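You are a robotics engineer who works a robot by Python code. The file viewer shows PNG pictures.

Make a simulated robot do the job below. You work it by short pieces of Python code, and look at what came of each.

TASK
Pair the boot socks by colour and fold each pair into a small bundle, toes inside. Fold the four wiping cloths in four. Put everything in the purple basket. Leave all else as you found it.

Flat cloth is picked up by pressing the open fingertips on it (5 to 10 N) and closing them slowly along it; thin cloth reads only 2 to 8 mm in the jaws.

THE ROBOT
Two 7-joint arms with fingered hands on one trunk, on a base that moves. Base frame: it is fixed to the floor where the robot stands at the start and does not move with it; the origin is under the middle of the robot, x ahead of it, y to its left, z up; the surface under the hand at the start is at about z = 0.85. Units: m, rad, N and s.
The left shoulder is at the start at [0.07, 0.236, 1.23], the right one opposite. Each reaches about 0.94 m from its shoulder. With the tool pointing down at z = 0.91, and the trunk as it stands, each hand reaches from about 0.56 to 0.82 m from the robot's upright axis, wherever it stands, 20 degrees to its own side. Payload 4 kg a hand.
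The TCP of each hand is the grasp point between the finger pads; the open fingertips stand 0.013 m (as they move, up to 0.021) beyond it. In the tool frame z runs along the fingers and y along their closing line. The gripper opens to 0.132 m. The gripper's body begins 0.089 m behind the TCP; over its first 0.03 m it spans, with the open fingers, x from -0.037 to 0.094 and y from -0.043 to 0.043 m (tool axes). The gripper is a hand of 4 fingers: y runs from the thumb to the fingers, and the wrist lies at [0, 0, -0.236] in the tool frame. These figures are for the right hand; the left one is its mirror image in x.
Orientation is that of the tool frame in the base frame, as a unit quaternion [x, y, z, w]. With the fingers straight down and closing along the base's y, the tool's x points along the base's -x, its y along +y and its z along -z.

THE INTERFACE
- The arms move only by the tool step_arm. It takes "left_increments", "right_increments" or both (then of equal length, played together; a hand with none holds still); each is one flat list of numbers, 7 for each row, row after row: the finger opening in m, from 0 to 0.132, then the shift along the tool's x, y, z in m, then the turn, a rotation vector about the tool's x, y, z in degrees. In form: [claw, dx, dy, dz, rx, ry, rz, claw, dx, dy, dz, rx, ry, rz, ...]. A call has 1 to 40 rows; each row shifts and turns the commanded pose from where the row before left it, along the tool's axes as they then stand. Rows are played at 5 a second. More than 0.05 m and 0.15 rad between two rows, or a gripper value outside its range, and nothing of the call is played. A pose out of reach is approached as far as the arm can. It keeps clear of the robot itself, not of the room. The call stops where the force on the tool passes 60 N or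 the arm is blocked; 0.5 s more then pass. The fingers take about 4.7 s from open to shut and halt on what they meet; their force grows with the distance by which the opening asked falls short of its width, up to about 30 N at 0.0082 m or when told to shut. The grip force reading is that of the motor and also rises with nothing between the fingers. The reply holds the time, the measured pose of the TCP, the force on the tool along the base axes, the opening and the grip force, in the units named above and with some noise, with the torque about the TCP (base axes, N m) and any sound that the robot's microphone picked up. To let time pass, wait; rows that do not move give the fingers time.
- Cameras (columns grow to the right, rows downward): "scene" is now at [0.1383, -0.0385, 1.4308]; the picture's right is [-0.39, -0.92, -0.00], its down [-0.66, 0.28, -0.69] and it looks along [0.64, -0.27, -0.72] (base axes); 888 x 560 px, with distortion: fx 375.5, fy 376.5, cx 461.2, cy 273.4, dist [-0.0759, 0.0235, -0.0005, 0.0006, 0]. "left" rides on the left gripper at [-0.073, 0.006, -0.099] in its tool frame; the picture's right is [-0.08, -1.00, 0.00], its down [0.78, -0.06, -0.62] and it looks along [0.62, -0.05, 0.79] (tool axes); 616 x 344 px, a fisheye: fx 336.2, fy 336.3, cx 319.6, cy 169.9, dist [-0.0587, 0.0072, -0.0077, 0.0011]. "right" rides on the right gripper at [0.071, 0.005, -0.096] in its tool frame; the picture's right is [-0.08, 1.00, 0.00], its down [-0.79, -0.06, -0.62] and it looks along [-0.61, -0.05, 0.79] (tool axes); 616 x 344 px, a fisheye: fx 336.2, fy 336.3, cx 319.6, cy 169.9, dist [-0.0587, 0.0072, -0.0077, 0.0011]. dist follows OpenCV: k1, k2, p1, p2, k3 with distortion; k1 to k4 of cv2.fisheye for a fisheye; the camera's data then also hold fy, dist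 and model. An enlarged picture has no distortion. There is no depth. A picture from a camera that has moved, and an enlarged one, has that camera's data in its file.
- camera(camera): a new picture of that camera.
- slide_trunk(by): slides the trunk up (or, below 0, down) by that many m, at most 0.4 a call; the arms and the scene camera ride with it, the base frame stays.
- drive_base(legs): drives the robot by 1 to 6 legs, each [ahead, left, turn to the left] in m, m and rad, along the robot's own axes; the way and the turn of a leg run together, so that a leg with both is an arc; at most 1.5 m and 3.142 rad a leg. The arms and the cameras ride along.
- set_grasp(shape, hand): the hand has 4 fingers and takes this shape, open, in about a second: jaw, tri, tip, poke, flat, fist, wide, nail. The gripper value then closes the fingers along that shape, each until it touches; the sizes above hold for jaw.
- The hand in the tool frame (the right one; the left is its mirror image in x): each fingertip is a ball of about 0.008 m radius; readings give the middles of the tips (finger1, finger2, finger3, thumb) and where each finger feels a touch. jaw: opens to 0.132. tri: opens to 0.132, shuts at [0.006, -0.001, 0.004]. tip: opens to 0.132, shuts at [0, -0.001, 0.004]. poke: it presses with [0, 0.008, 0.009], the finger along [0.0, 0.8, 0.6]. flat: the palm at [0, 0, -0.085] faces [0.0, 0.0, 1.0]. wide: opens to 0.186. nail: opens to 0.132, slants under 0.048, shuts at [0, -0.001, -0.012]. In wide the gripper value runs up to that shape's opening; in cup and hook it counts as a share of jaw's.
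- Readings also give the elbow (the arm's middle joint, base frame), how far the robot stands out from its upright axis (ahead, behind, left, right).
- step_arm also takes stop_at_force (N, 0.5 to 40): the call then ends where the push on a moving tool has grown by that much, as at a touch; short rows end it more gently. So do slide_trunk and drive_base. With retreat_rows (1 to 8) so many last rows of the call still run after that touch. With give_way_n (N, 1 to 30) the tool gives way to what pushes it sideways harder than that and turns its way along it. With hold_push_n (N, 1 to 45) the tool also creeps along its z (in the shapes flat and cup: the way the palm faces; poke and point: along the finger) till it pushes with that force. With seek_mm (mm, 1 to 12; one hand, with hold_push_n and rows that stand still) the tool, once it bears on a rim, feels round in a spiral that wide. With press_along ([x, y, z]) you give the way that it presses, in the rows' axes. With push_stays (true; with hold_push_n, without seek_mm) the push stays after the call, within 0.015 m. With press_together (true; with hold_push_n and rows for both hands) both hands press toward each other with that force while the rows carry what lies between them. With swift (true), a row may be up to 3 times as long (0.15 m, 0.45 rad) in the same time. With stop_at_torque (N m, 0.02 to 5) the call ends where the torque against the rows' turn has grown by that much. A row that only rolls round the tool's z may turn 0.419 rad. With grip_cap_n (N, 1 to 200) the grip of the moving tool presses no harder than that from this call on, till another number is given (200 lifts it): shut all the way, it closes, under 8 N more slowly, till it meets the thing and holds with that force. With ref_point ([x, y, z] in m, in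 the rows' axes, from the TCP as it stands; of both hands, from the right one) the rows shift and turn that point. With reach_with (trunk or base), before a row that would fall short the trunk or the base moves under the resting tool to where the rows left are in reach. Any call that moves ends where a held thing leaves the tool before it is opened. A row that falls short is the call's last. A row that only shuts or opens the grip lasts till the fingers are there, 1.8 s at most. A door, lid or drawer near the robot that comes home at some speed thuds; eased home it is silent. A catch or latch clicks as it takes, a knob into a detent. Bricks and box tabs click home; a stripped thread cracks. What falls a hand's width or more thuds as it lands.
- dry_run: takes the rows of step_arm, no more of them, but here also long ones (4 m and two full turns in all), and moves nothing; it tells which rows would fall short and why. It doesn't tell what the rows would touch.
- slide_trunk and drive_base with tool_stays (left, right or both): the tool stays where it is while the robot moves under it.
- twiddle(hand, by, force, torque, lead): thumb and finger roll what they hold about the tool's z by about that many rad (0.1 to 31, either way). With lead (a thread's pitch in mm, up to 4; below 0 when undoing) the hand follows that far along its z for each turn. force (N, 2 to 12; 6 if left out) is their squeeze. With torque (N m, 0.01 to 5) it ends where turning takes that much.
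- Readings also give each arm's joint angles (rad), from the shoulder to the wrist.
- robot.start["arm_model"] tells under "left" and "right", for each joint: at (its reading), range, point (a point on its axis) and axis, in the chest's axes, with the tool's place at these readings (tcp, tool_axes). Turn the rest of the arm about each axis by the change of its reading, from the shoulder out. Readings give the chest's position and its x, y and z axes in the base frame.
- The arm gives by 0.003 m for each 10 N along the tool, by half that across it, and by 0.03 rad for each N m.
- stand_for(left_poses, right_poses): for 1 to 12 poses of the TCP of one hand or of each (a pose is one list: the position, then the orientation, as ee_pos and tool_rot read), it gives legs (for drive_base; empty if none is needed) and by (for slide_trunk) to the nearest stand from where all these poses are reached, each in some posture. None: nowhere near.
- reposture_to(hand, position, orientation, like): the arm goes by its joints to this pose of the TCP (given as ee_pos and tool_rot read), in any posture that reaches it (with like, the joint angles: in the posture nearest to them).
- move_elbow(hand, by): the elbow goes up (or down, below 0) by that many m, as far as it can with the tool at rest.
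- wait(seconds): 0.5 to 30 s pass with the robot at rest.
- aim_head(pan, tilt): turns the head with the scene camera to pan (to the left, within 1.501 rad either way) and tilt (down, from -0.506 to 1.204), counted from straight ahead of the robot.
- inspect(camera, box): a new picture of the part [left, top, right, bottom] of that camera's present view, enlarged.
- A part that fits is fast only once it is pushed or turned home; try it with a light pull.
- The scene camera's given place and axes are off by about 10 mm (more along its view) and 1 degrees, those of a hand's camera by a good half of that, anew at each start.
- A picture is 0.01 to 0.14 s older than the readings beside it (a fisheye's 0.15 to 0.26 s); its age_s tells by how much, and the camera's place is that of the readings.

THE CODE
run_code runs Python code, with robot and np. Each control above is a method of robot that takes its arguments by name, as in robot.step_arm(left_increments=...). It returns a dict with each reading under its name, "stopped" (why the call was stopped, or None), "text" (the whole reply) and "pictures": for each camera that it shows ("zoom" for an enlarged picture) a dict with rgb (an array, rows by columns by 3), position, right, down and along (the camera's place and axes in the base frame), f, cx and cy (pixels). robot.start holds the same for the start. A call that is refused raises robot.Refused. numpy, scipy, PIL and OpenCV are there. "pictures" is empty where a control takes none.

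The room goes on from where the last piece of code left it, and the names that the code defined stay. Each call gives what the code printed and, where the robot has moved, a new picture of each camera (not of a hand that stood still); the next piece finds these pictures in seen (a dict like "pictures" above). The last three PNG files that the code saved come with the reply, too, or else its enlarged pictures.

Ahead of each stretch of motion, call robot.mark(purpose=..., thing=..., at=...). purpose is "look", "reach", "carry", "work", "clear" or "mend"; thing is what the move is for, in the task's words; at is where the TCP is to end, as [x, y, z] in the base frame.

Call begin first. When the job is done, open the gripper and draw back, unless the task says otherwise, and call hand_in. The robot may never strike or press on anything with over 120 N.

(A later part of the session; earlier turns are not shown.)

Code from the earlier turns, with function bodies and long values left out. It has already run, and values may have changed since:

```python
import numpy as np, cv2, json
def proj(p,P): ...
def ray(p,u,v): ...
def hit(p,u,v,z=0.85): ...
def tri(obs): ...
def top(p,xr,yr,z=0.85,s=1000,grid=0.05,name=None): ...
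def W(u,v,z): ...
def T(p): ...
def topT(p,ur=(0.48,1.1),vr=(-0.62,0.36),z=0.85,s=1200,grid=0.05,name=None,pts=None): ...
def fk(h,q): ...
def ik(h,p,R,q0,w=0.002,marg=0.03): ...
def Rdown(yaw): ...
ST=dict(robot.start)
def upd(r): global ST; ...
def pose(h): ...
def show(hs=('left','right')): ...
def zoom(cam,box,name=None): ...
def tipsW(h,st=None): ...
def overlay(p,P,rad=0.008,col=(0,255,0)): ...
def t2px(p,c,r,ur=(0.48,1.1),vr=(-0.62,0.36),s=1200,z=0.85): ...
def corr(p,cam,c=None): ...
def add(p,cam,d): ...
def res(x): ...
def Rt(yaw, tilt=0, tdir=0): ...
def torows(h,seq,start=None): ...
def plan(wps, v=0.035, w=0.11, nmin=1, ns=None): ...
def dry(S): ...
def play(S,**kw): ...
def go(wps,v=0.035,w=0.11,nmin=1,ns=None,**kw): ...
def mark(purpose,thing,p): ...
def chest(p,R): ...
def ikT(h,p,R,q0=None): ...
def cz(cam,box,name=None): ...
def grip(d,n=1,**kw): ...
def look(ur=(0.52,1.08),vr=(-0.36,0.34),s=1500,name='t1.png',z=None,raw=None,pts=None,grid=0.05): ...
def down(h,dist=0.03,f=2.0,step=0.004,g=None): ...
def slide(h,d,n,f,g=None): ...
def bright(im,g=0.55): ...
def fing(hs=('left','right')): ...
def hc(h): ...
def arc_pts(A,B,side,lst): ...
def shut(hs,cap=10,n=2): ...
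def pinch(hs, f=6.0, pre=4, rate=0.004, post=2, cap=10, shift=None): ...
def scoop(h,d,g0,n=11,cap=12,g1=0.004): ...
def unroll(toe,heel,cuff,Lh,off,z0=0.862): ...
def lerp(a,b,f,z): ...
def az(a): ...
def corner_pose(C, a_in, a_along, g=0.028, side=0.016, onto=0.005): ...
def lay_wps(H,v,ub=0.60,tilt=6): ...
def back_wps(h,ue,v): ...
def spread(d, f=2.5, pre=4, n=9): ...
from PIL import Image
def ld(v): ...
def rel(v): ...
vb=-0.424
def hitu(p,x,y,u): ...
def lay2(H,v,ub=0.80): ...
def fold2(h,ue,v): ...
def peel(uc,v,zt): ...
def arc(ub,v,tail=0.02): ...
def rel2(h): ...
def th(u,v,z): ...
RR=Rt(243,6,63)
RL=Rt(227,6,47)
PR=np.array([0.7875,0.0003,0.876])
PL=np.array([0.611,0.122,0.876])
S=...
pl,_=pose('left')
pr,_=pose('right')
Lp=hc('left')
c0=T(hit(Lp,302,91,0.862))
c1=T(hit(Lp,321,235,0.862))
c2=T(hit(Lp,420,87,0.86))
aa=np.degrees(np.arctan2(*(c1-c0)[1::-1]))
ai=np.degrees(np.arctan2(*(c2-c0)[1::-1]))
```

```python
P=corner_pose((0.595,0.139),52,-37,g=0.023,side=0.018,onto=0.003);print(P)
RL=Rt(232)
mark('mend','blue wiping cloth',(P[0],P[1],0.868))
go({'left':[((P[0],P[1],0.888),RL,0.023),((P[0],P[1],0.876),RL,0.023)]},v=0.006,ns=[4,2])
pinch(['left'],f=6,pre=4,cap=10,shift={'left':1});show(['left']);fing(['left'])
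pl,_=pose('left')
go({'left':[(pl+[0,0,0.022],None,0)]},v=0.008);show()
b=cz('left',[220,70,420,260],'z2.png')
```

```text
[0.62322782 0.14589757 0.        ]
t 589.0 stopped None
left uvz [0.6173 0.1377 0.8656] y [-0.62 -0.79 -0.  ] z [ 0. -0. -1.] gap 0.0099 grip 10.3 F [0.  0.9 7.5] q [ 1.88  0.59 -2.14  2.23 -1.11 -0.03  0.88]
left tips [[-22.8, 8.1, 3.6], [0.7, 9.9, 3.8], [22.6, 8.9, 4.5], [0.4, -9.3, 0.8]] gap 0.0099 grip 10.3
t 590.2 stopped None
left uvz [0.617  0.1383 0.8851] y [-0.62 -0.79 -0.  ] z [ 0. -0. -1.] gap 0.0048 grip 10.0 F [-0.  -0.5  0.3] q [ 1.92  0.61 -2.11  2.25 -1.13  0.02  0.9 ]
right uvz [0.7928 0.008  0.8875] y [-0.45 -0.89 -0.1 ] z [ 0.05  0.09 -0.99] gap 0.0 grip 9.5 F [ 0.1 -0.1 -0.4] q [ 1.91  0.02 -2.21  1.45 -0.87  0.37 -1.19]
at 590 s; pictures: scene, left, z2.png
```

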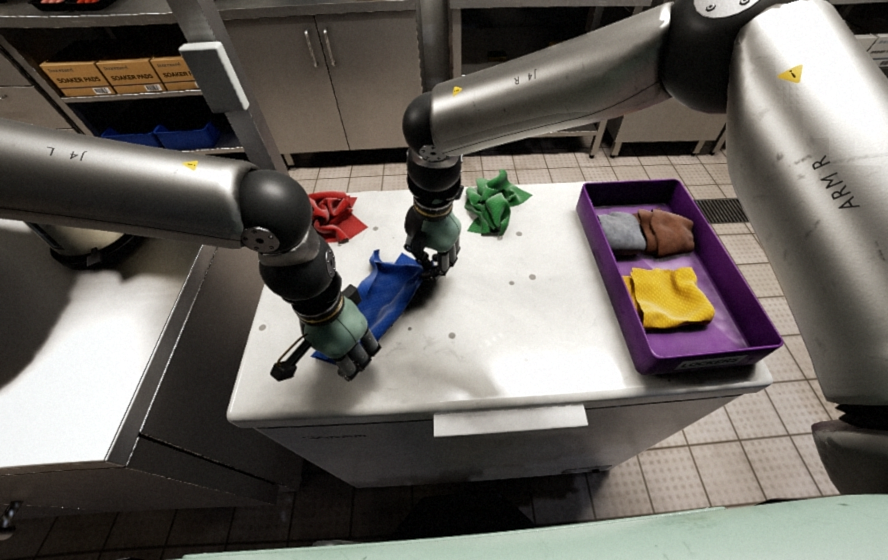

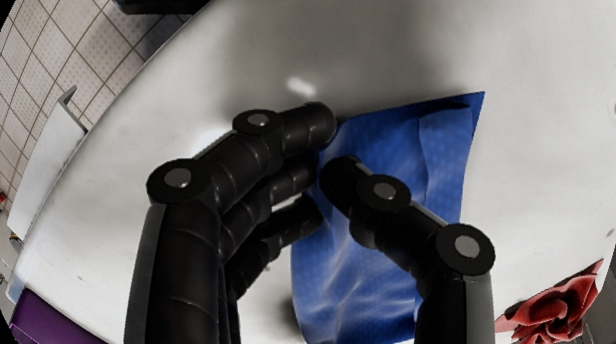

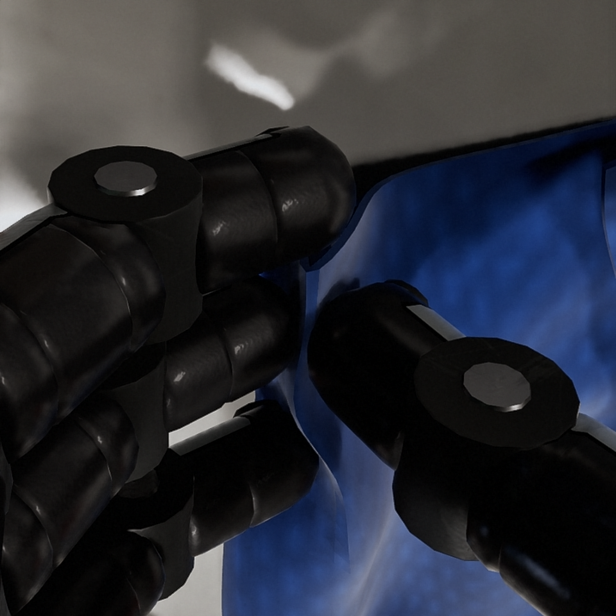

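```python
def two(c,a,d,z,tilt=0):
    c=np.r_[c,z];e=az(a)*d/2
    return (c-e,Rt(a+270,tilt,a+90),0),(c+e,Rt(a+270,tilt,a+90),0)
ws=[two((0.72,0.085),-37,0.214,0.94),two((0.74,0.07),-50,0.212,1.0),two((0.765,0.03),-72,0.212,1.025),two((0.78,-0.01),-90,0.212,1.02)]
S=plan({'left':[w[0] for w in ws],'right':[w[1] for w in ws]},v=0.02,w=0.1)
print(len(S['left']),dry(S)[:100])
if 'every row' in dry(S):
    mark('mend','blue wiping cloth',(0.78,-0.116,1.02))
    play(S);show()
    Z=cz('scene',[330,170,580,330],'z1.png')
```

```text
14 every row is in reach
left fingertips at the last pose, as now bent (base frame): [[0.768, -0.154, 1
t 594.3 stopped None
left uvz [0.7798 0.0956 1.02  ] y [-1.  0. -0.] z [ 0. -0. -1.] gap 0.0021 grip 9.4 F [-0.1 -0.1  0.3] q [ 2.14  0.34 -2.11  1.64 -1.2   0.5  -0.33]
right uvz [ 0.7789 -0.1164  1.0192] y [-1. -0.  0.] z [-0.  0. -1.] gap 0.0 grip 10.3 F [-0.   0.1 -0.3] q [ 2.12  0.31 -2.08  1.62 -1.22  0.5  -0.3 ]
at 595 s; pictures: scene, right, left, z1.png
```

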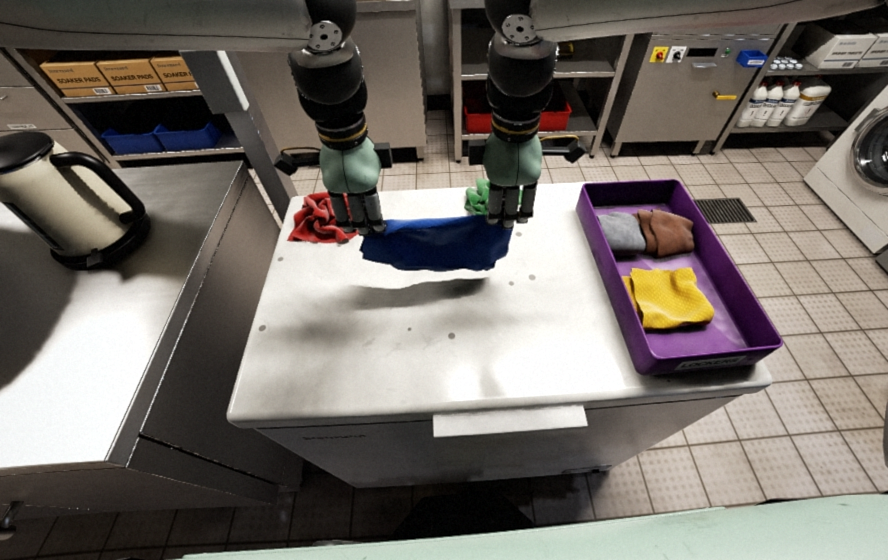

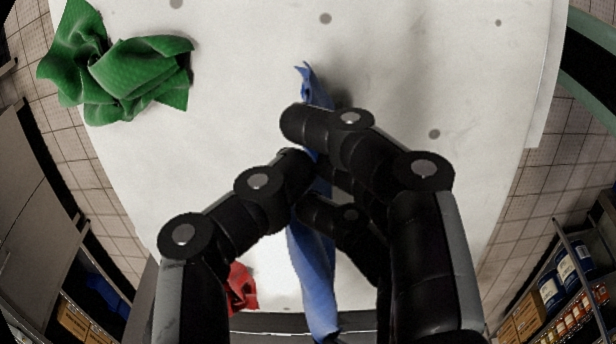

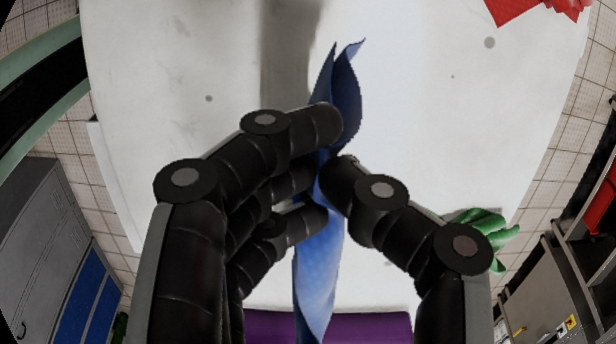

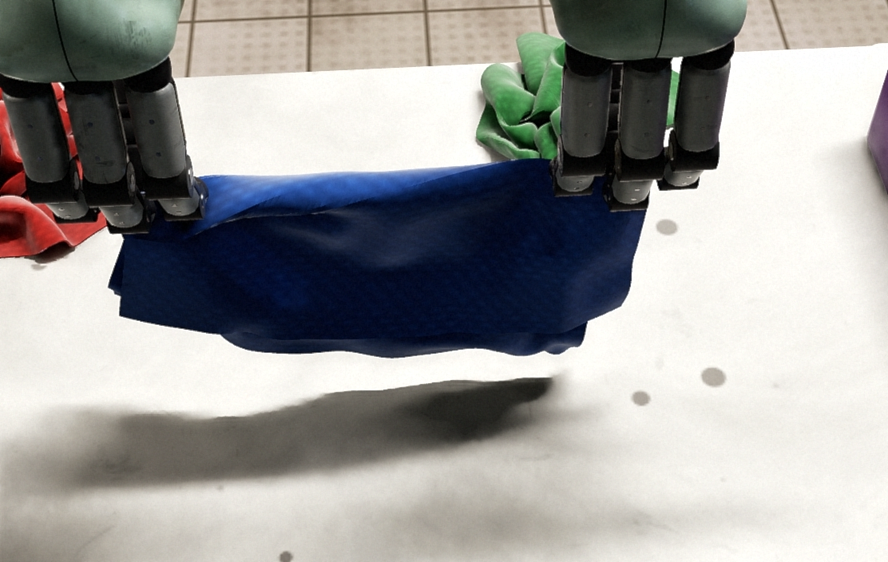

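```python
a=cz('right',[270,45,350,125],'z2.png');b=cz('left',[290,25,400,155],'z3.png')
Z=cz('scene',[350,200,530,300],None);Image.fromarray(bright(Z['rgb'],0.55)).save('z1.png')
```

```text
at 595 s; pictures: z2.png, z3.png, z1.png
```

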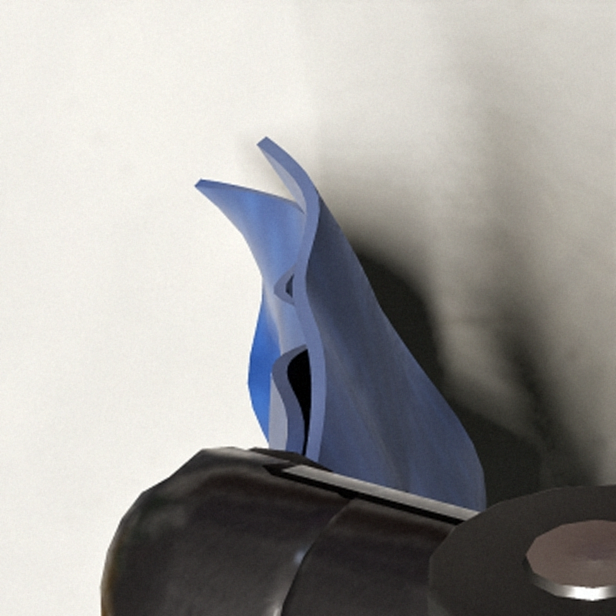

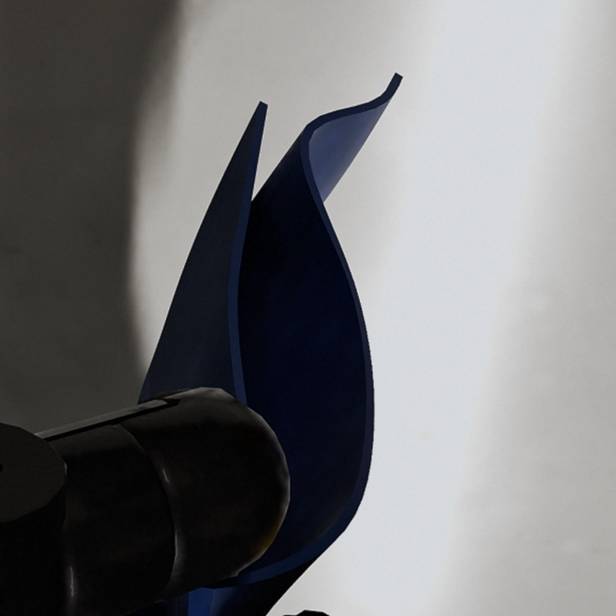

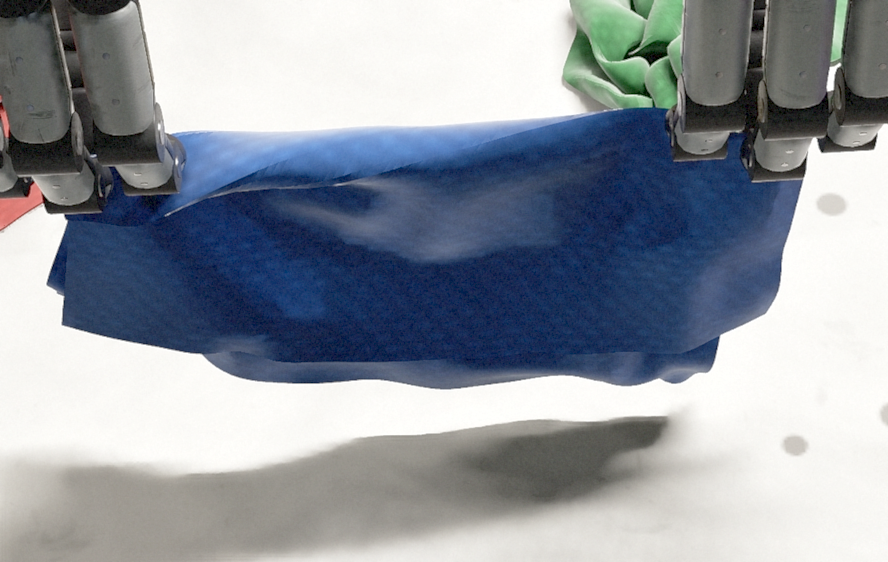

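```python
mark('work','blue wiping cloth',(0.66,-0.116,0.881))
def ld(v,dz=0,du=0.005): return [((0.774+du,v,0.99+dz),Rt(180,2,0),0),((0.762+du,v,0.965+dz),Rt(180,5,0),0),((0.725+du,v,0.932+dz*0.7),Rt(180,12,0),0),((0.683+du,v,0.898+dz*0.3),Rt(180,20,0),0),((0.655+du,v,0.881),Rt(180,24,0),0)]
S=plan({'left':ld(0.097,-0.008,0.008),'right':ld(-0.116,0.005,0.0)},v=0.016,w=0.08)
print(dry(S)[:30])
play(S);show()
Z=cz('scene',[280,200,620,440],'z1.png')
```

```text
every row is in reach
left fin
t 598.1 stopped None
left uvz [0.6619 0.0971 0.882 ] y [-0.91 -0.   -0.41] z [ 0.41 -0.   -0.91] gap 0.0021 grip 9.2 F [ 0.1 -0.4  0.4] q [ 1.95  0.36 -2.22  2.34 -1.08 -0.47  0.3 ]
right uvz [ 0.6551 -0.1158  0.8816] y [-0.91  0.   -0.41] z [ 0.41 -0.   -0.91] gap 0.0 grip 10.2 F [-0.6  0.1  0. ] q [ 1.92  0.29 -2.16  2.33 -1.15 -0.47  0.41]
at 598 s; pictures: scene, right, left, z1.png
```

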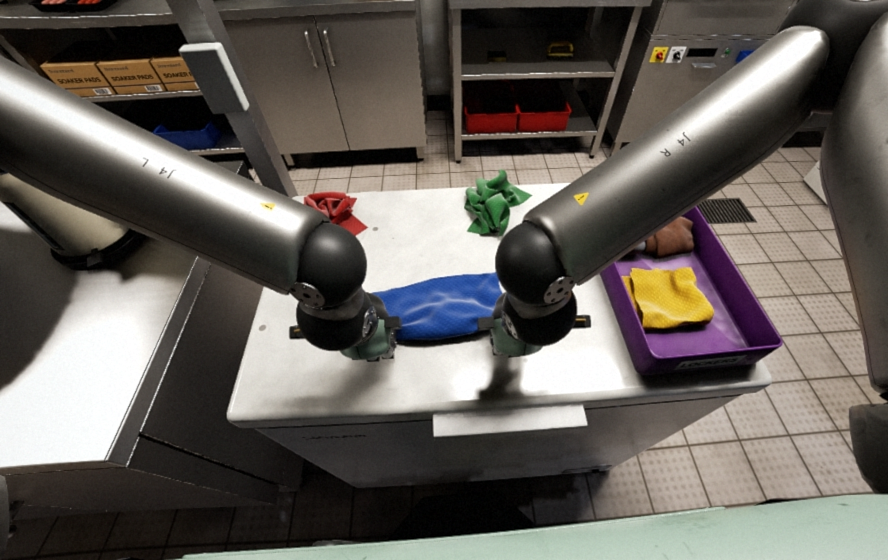

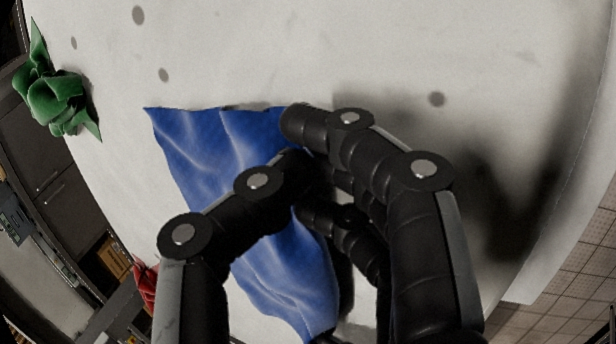

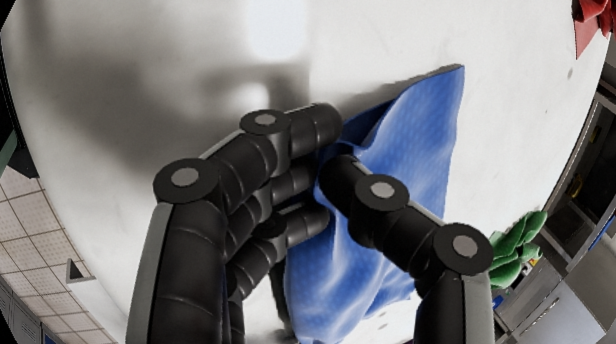

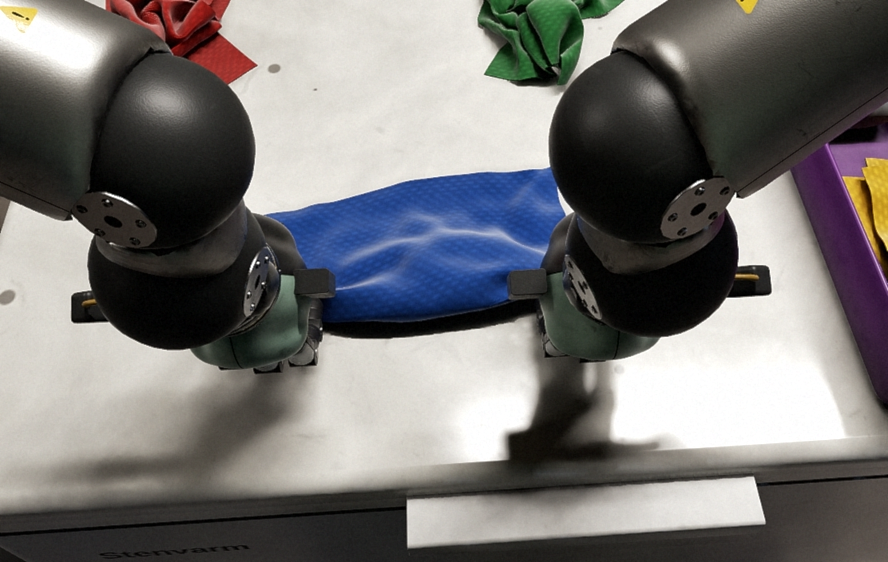

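```python
mark('clear','blue wiping cloth',(0.62,-0.116,0.92))
def rel(h):
    p,_=pose(h);u,v=p[0],p[1]
    return [((u-0.004,v,0.881),Rt(180,24,0),0.03),((u-0.015,v,0.882),Rt(180,23,0),0.03),((u-0.033,v,0.890),Rt(180,20,0),0.035),((u-0.037,v,0.92),Rt(180,16,0),0.045)]
S=plan({'left':rel('left')+[((0.68,0.18,0.97),Rt(180,8,0),0.03),((0.78,0.27,0.99),Rt(180,0,0),0.023)],
        'right':rel('right')+[((0.66,-0.125,0.96),Rt(155,8,0),0.05),((0.70,-0.13,0.975),Rt(125,0,0),0.05)]},v=[0.004,0.005,0.009,0.018,0.035,0.035],w=0.12,ns=[3,2,1,1,1,1])
print(dry(S)[:60])
play(S);show()
Z=look(ur=(0.56,0.86),vr=(-0.22,0.2),s=2200,raw='z1.png')
```

```text
every row is in reach
left fingertips at the last pose, as n
t 603.0 stopped None
left uvz [0.7799 0.27   0.9898] y [-1. -0.  0.] z [-0.  0. -1.] gap 0.0222 grip 0.0 F [-0.3 -0.1  0.4] q [ 2.19  0.66 -2.31  1.68 -1.19  0.43 -0.66]
right uvz [ 0.7015 -0.1296  0.9739] y [-0.58  0.82 -0.  ] z [ 0. -0. -1.] gap 0.0486 grip 0.1 F [-0.4  0.3 -0.2] q [ 2.04  0.46 -1.99  1.96 -1.23  0.31  0.86]
at 603 s; pictures: scene, right, left, z1.png, t1.png
```

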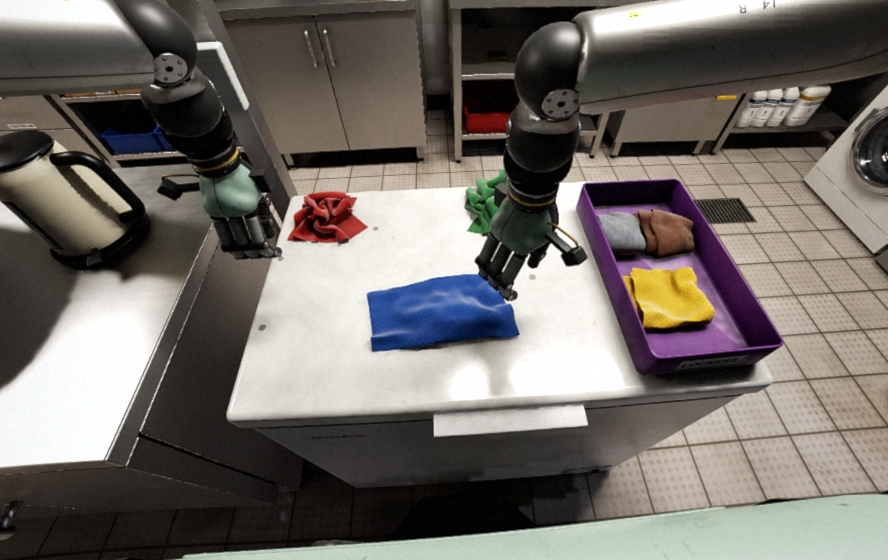

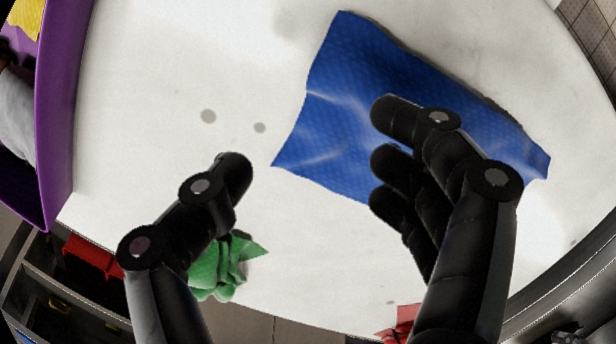

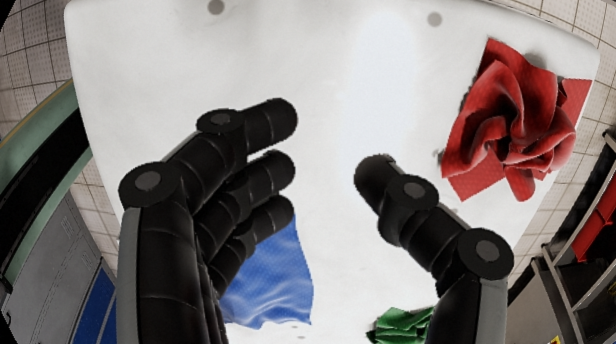

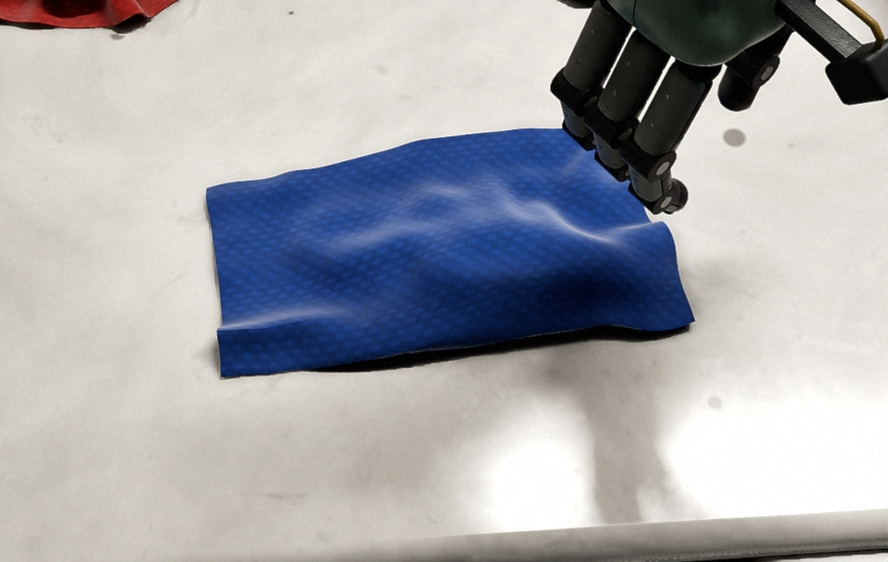

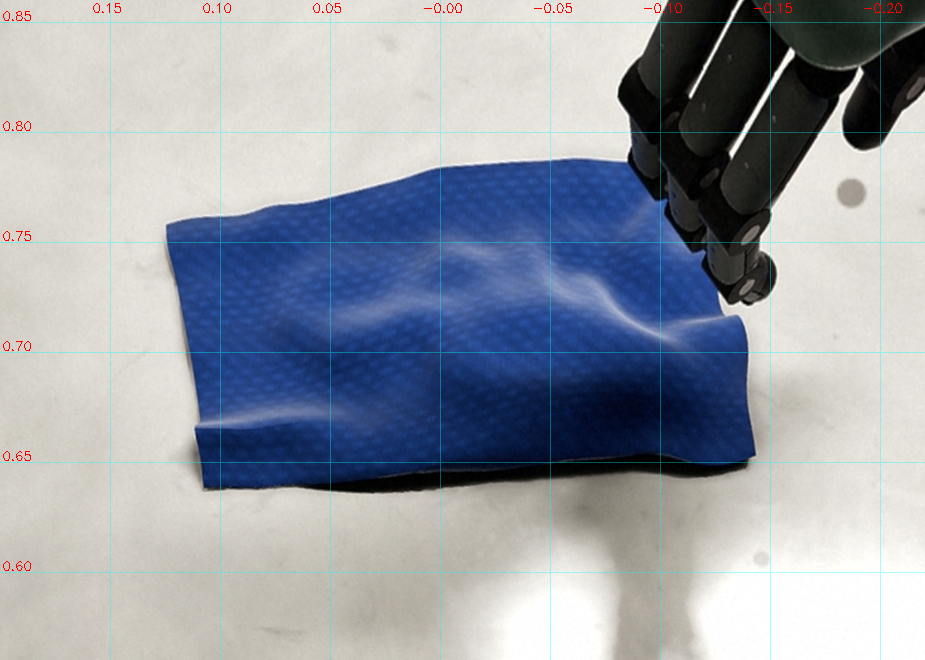

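```python
a=cz('right',[250,0,410,210],None);b=cz('scene',[355,270,430,360],None);c=cz('left',[215,200,335,344],None)
Image.fromarray(bright(a['rgb'],0.6)).save('z1.png');Image.fromarray(bright(b['rgb'],0.7)).save('z2.png');Image.fromarray(c['rgb']).save('z3.png')
```

```text
at 603 s; pictures: z1.png, z2.png, z3.png
```

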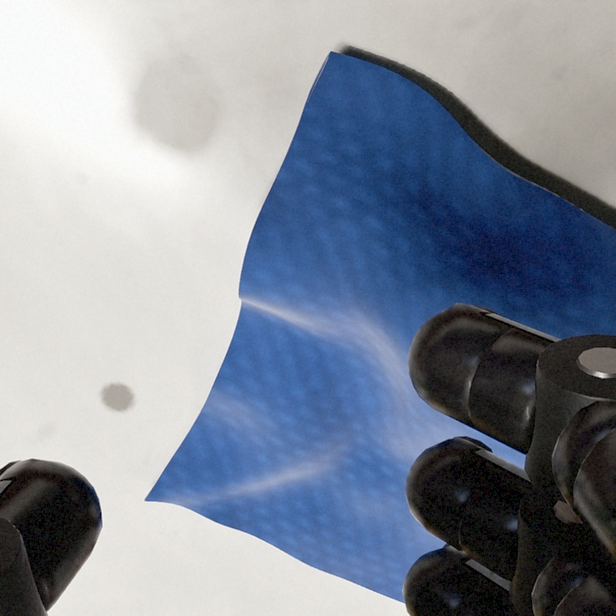

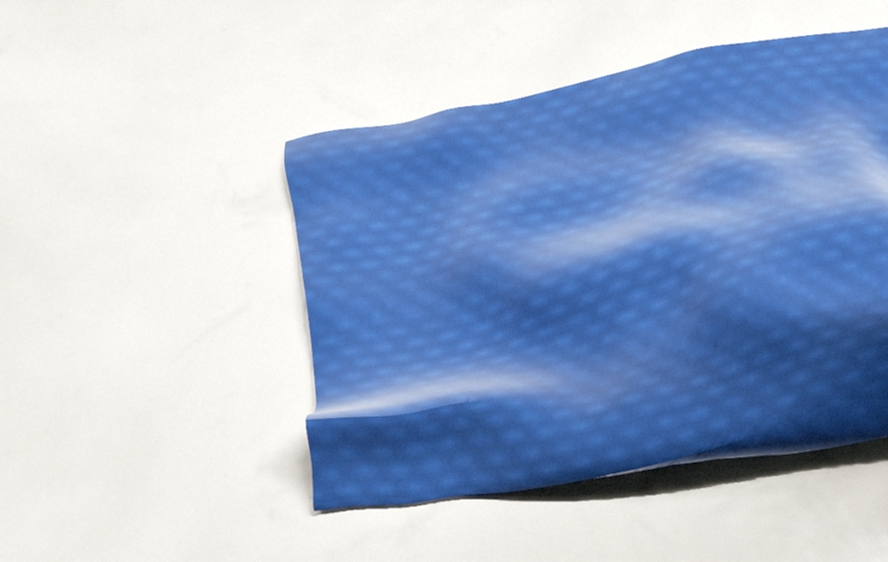

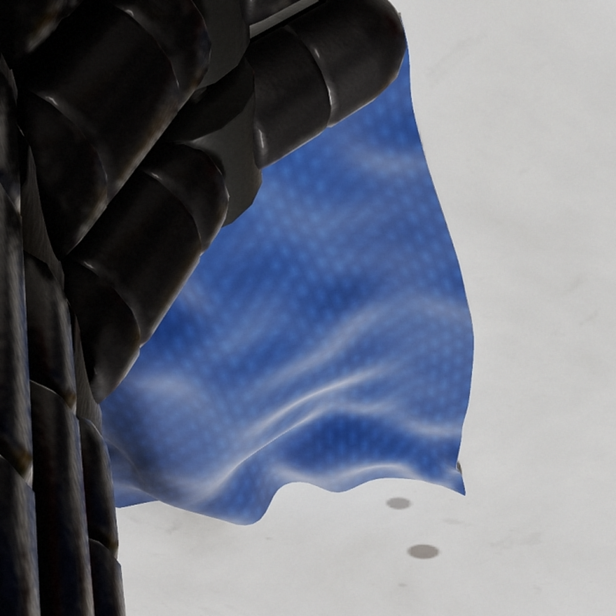

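```python
mark('look','blue wiping cloth',(0.712,-0.175,0.895))
S=plan({'right':[((0.712,-0.175,0.895),Rt(165,22,78),0.05)]},v=0.02,w=0.11)
print(dry(S)[:60])
play(S);show(['right'])
a=cz('right',[200,80,420,300],None);Image.fromarray(bright(a['rgb'],0.55)).save('z1.png')
```

```text
every row is in reach
right fingertips at the last pose, as 
t 605.8 stopped None
right uvz [ 0.711  -0.1744  0.8952] y [-0.97  0.26  0.02] z [ 0.08  0.37 -0.93] gap 0.0486 grip 0.2 F [-0.2  0.3 -0.1] q [ 1.9   0.87 -2.16  2.05 -0.81  0.12 -0.15]
at 606 s; pictures: scene, right, z1.png
```

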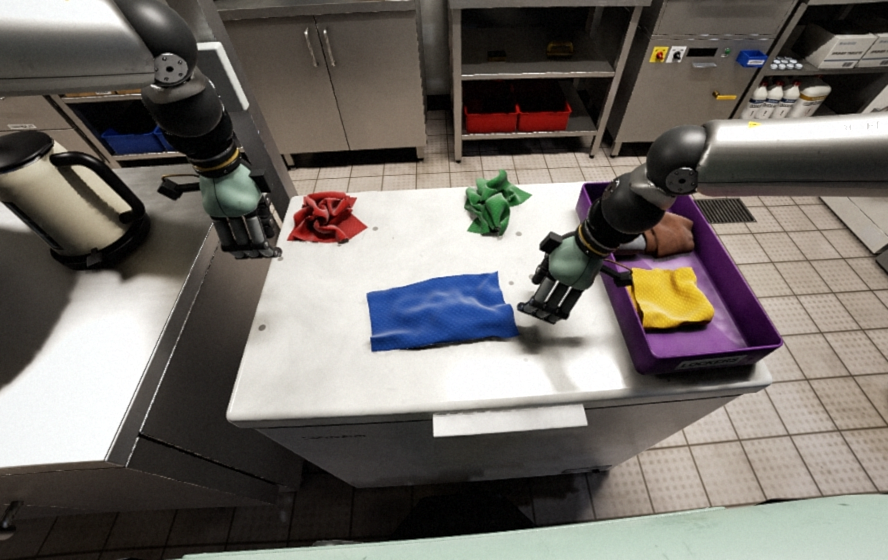

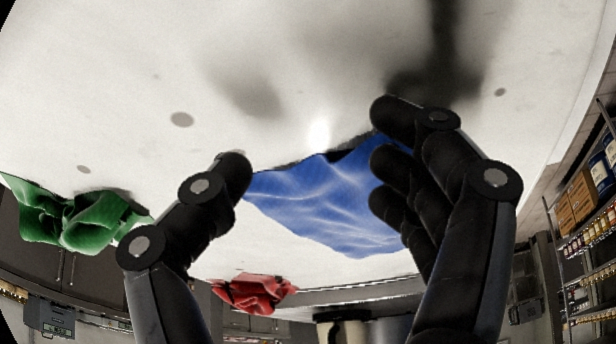

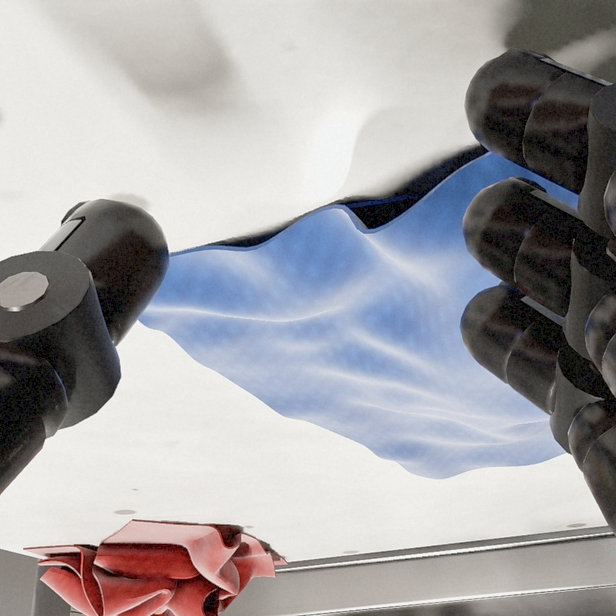

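```python
a=cz('right',[255,120,385,200],None);Image.fromarray(bright(a['rgb'],0.4)[::-1,::-1].copy()).save('z1.png')
```

```text
at 606 s; pictures: z1.png
```

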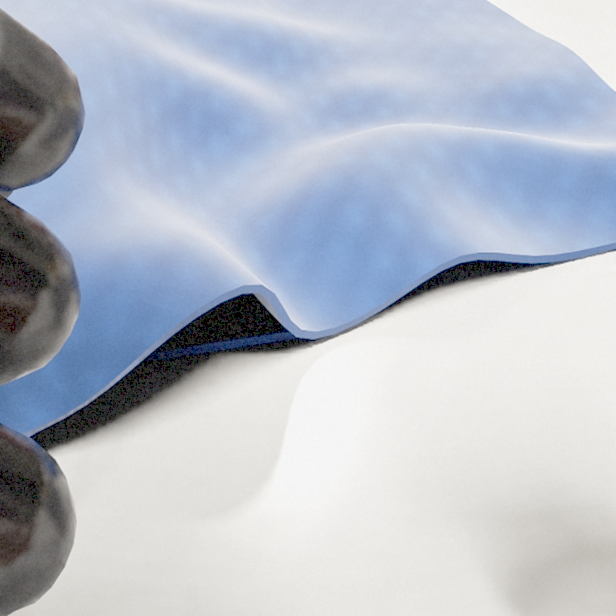

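```python
P=(0.708,-0.012,0.878)
mark('reach','blue wiping cloth',P)
S=plan({'right':[((0.71,-0.12,0.925),Rt(140,12,70),0.05),((0.708,-0.03,0.915),Rt(102,1,60),0.05),((P[0],P[1],0.895),Rt(96),0.05),(P,Rt(96),0.05)]},v=[0.025,0.025,0.016,0.008],w=0.125)
print(dry(S)[:30])
play(S)
mark('work','blue wiping cloth',(P[0],P[1],0.868))
pinch(['right'],f=6,pre=5,cap=10);show(['right']);fing(['right'])
Z=cz('scene',[340,240,560,380],'z1.png')
```

```text
every row is in reach
right fi
t 616.5 stopped None
right uvz [ 0.7088 -0.0112  0.8659] y [-0.1   0.99  0.  ] z [ 0.  0. -1.] gap 0.0108 grip 10.2 F [-0.4 -0.4  6.7] q [ 1.75  0.13 -1.97  1.66 -1.18  0.14  1.43]
right tips [[22.4, 10.1, 4.2], [0.3, 13.2, 3.8], [-22.9, 11.0, 4.7], [0.0, -7.6, 0.8]] gap 0.0108 grip 10.2
at 617 s; pictures: scene, right, z1.png
```

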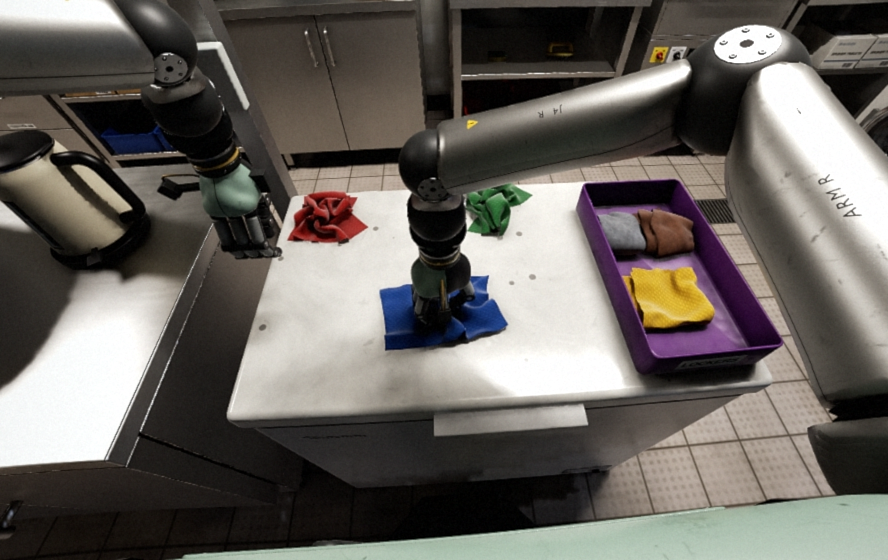

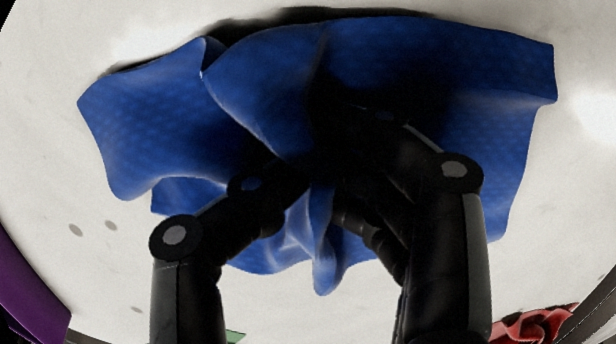

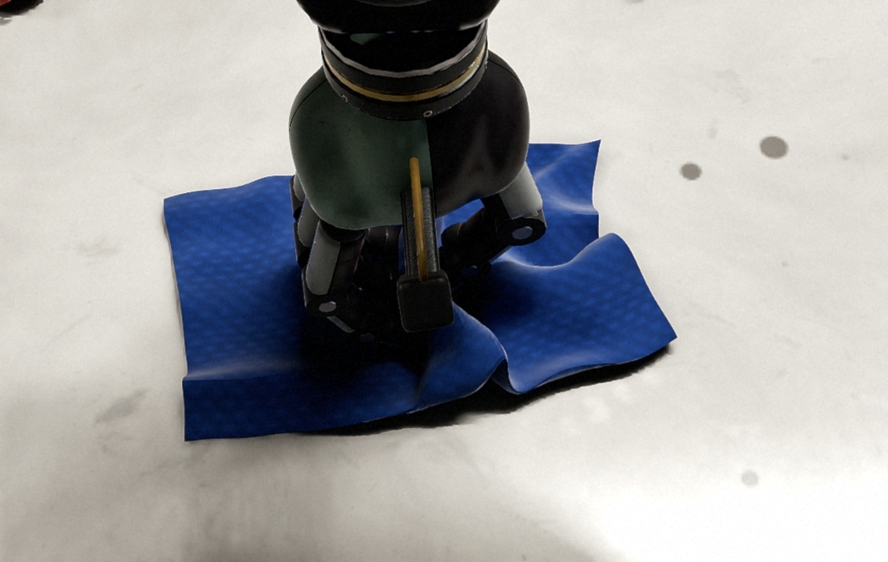

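```python
mark('carry','blue wiping cloth',(0.668,vb,0.90))
p,_=pose('right')
S=plan({'right':[((p[0],p[1],0.886),Rt(96),0),((p[0],p[1],0.98),Rt(96),0),((0.71,-0.06,1.045),Rt(118),0),((0.745,-0.22,1.085),Rt(150),0),((0.770,-0.39,1.08),Rt(178),0),((0.772,vb,1.035),Rt(180),0)]},v=[0.008,0.02,0.027,0.035,0.03,0.016],w=0.11)
print(len(S['right']),dry(S)[:30])
play(S);show(['right'])
Z=cz('scene',[570,150,800,370],'z1.png')
```

```text
26 every row is in reach
right fi
t 622.8 stopped None
right uvz [ 0.772  -0.4248  1.0322] y [-1.    0.   -0.01] z [ 0.01 -0.   -1.  ] gap 0.0081 grip 10.1 F [ 0.   0.  -0.5] q [ 2.37  0.82 -2.48  1.61 -1.28  0.49 -0.94]
at 623 s; pictures: scene, right, z1.png
```

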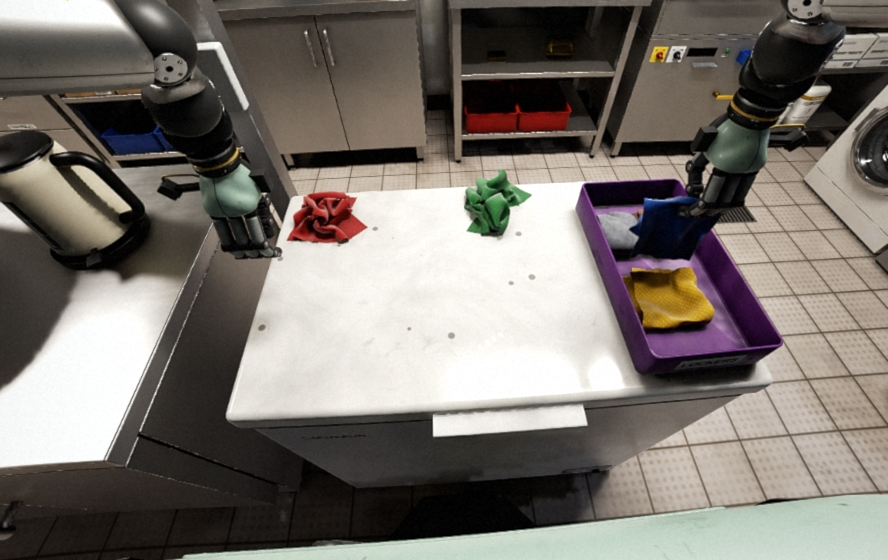

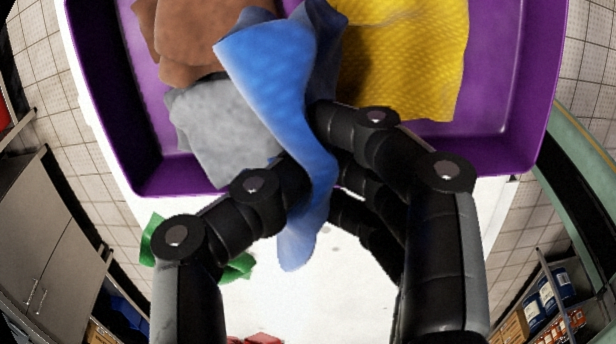

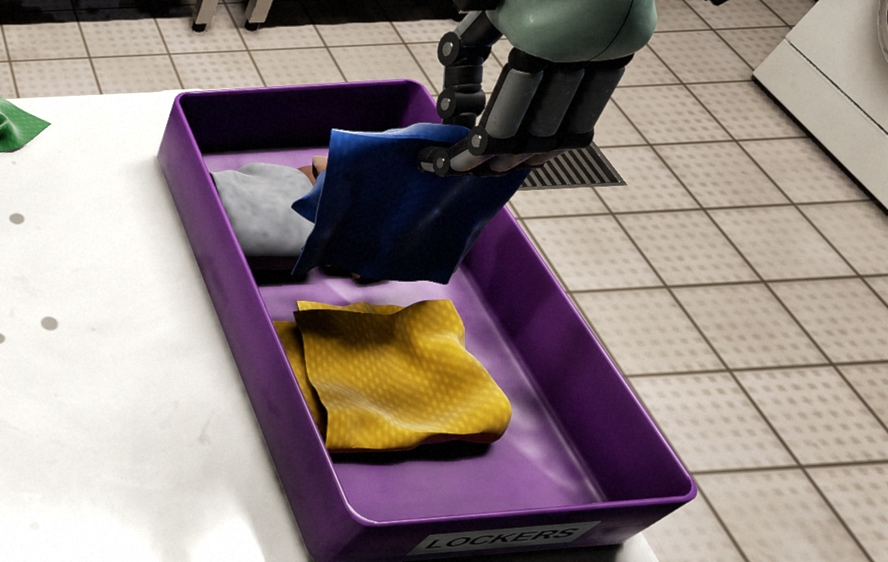

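```python
def lay_basket(dz,u0=0.772,ue=0.665,v=vb):
    return [((u0-0.008,v,0.975+dz),Rt(180,4,0),0),((ue+0.062,v,0.937+dz),Rt(180,12,0),0),((ue+0.026,v,0.904+dz),Rt(180,18,0),0),((ue,v,0.886+dz),Rt(180,21,0),0)]
def rel_basket(dz,ue=0.665,v=vb):
    return [((ue-0.003,v,0.885+dz),Rt(180,20,0),0.03),((ue-0.01,v,0.886+dz),Rt(180,17,0),0.035),((ue-0.022,v,0.897+dz),Rt(180,10,0),0.035),((ue-0.02,v,0.935+dz),Rt(180,5,0),0.035),((0.66,v-0.01,1.0+dz),Rt(180,0,0),0.035)]
S=plan({'right':lay_basket(0.017)},v=[0.016,0.016,0.016,0.012],w=0.11);print(dry(S)[:30]);play(S);show(['right'])
Z=cz('scene',[570,170,800,390],'z2.png')
if ST['right_tool_force' if 'right_tool_force' in ST else [k for k in ST if k.startswith('right') and 'force' in k and 'grip' not in k][0]][2]<2.5:
    mark('clear','blue wiping cloth',(0.66,-0.434,1.017))
    S=plan({'right':rel_basket(0.017)},v=[0.004,0.005,0.008,0.018,0.03],w=0.1,ns=[3,3,2,1,1]);print(dry(S)[:30]);play(S);show(['right'])
    Z=cz('scene',[570,170,800,390],'z1.png')
    a=cz('right',[120,0,400,200],None);topT(a,(0.58,0.85),(-0.54,-0.31),0.882,2400,name='t2.png')
```

```text
every row is in reach
right fi
t 626.3 stopped None
right uvz [ 0.6645 -0.4241  0.9036] y [-0.94  0.   -0.35] z [ 0.35  0.01 -0.94] gap 0.0078 grip 10.2 F [-0.4  0.1 -0.2] q [ 2.08  1.54 -2.21  2.26 -1.18 -0.3  -0.91]
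every row is in reach
right fi
t 630.0 stopped None
right uvz [ 0.6602 -0.4332  1.016 ] y [-1.    0.   -0.01] z [ 0.01 -0.   -1.  ] gap 0.0339 grip 0.1 F [-0.4 -0.1 -0.3] q [ 2.54  1.17 -2.44  2.02 -1.46  0.31 -0.85]
at 630 s; pictures: scene, right, z2.png, z1.png, t2.png
```

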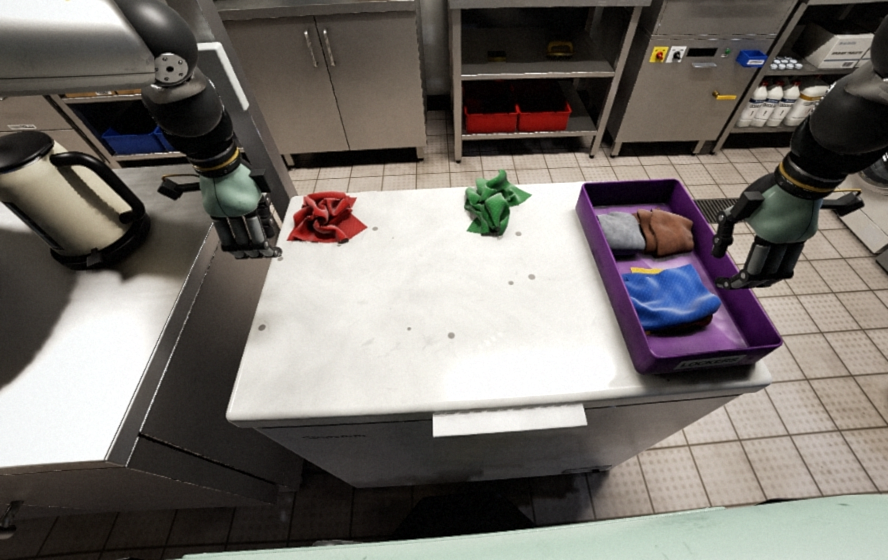

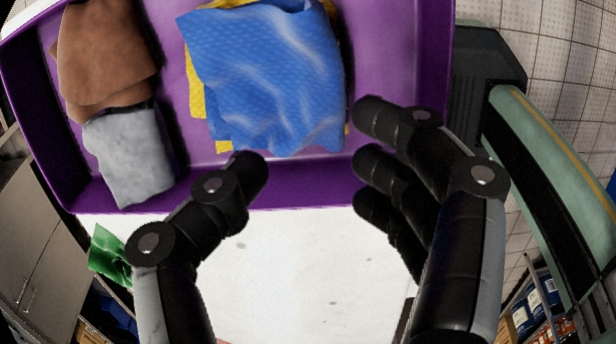

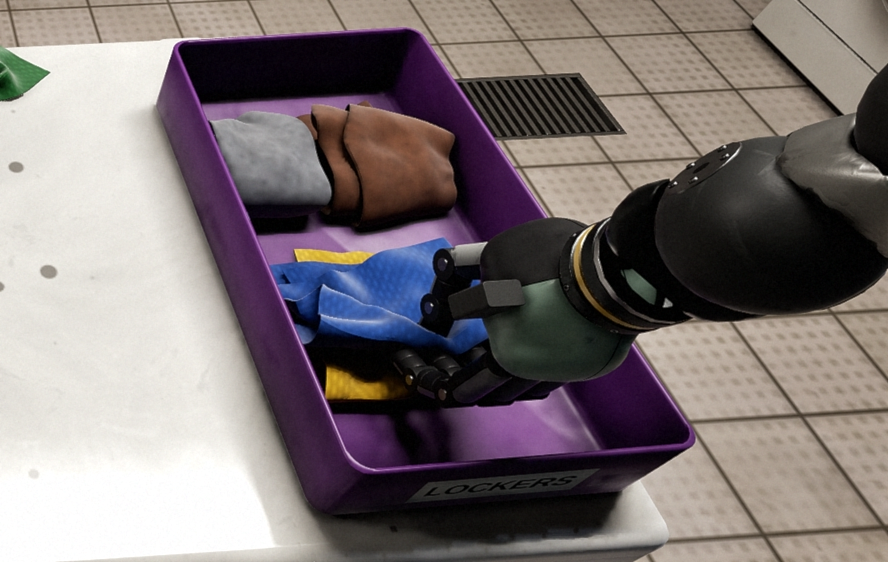

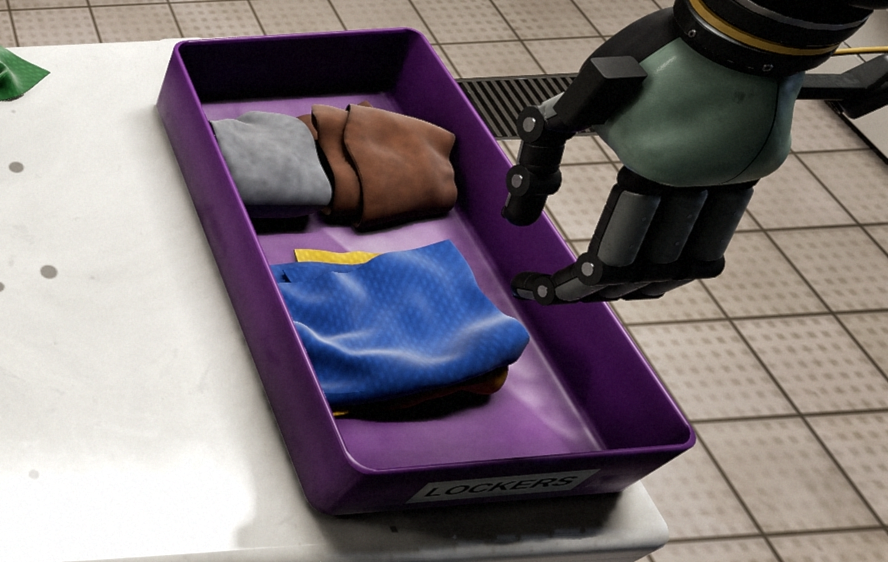

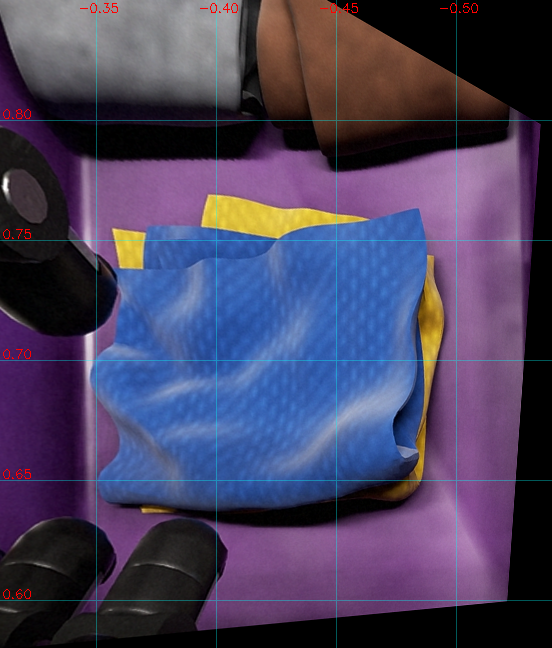

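```python
Z=look(ur=(0.86,1.05),vr=(0.09,0.33),s=3400,raw='z1.png',grid=0.02,z=0.856)
Lp=hc('left');print(T(hit(Lp,462,201,0.856)).round(3))
```

```text
[0.935 0.139 0.856]
at 630 s; pictures: z1.png, t1.png
```

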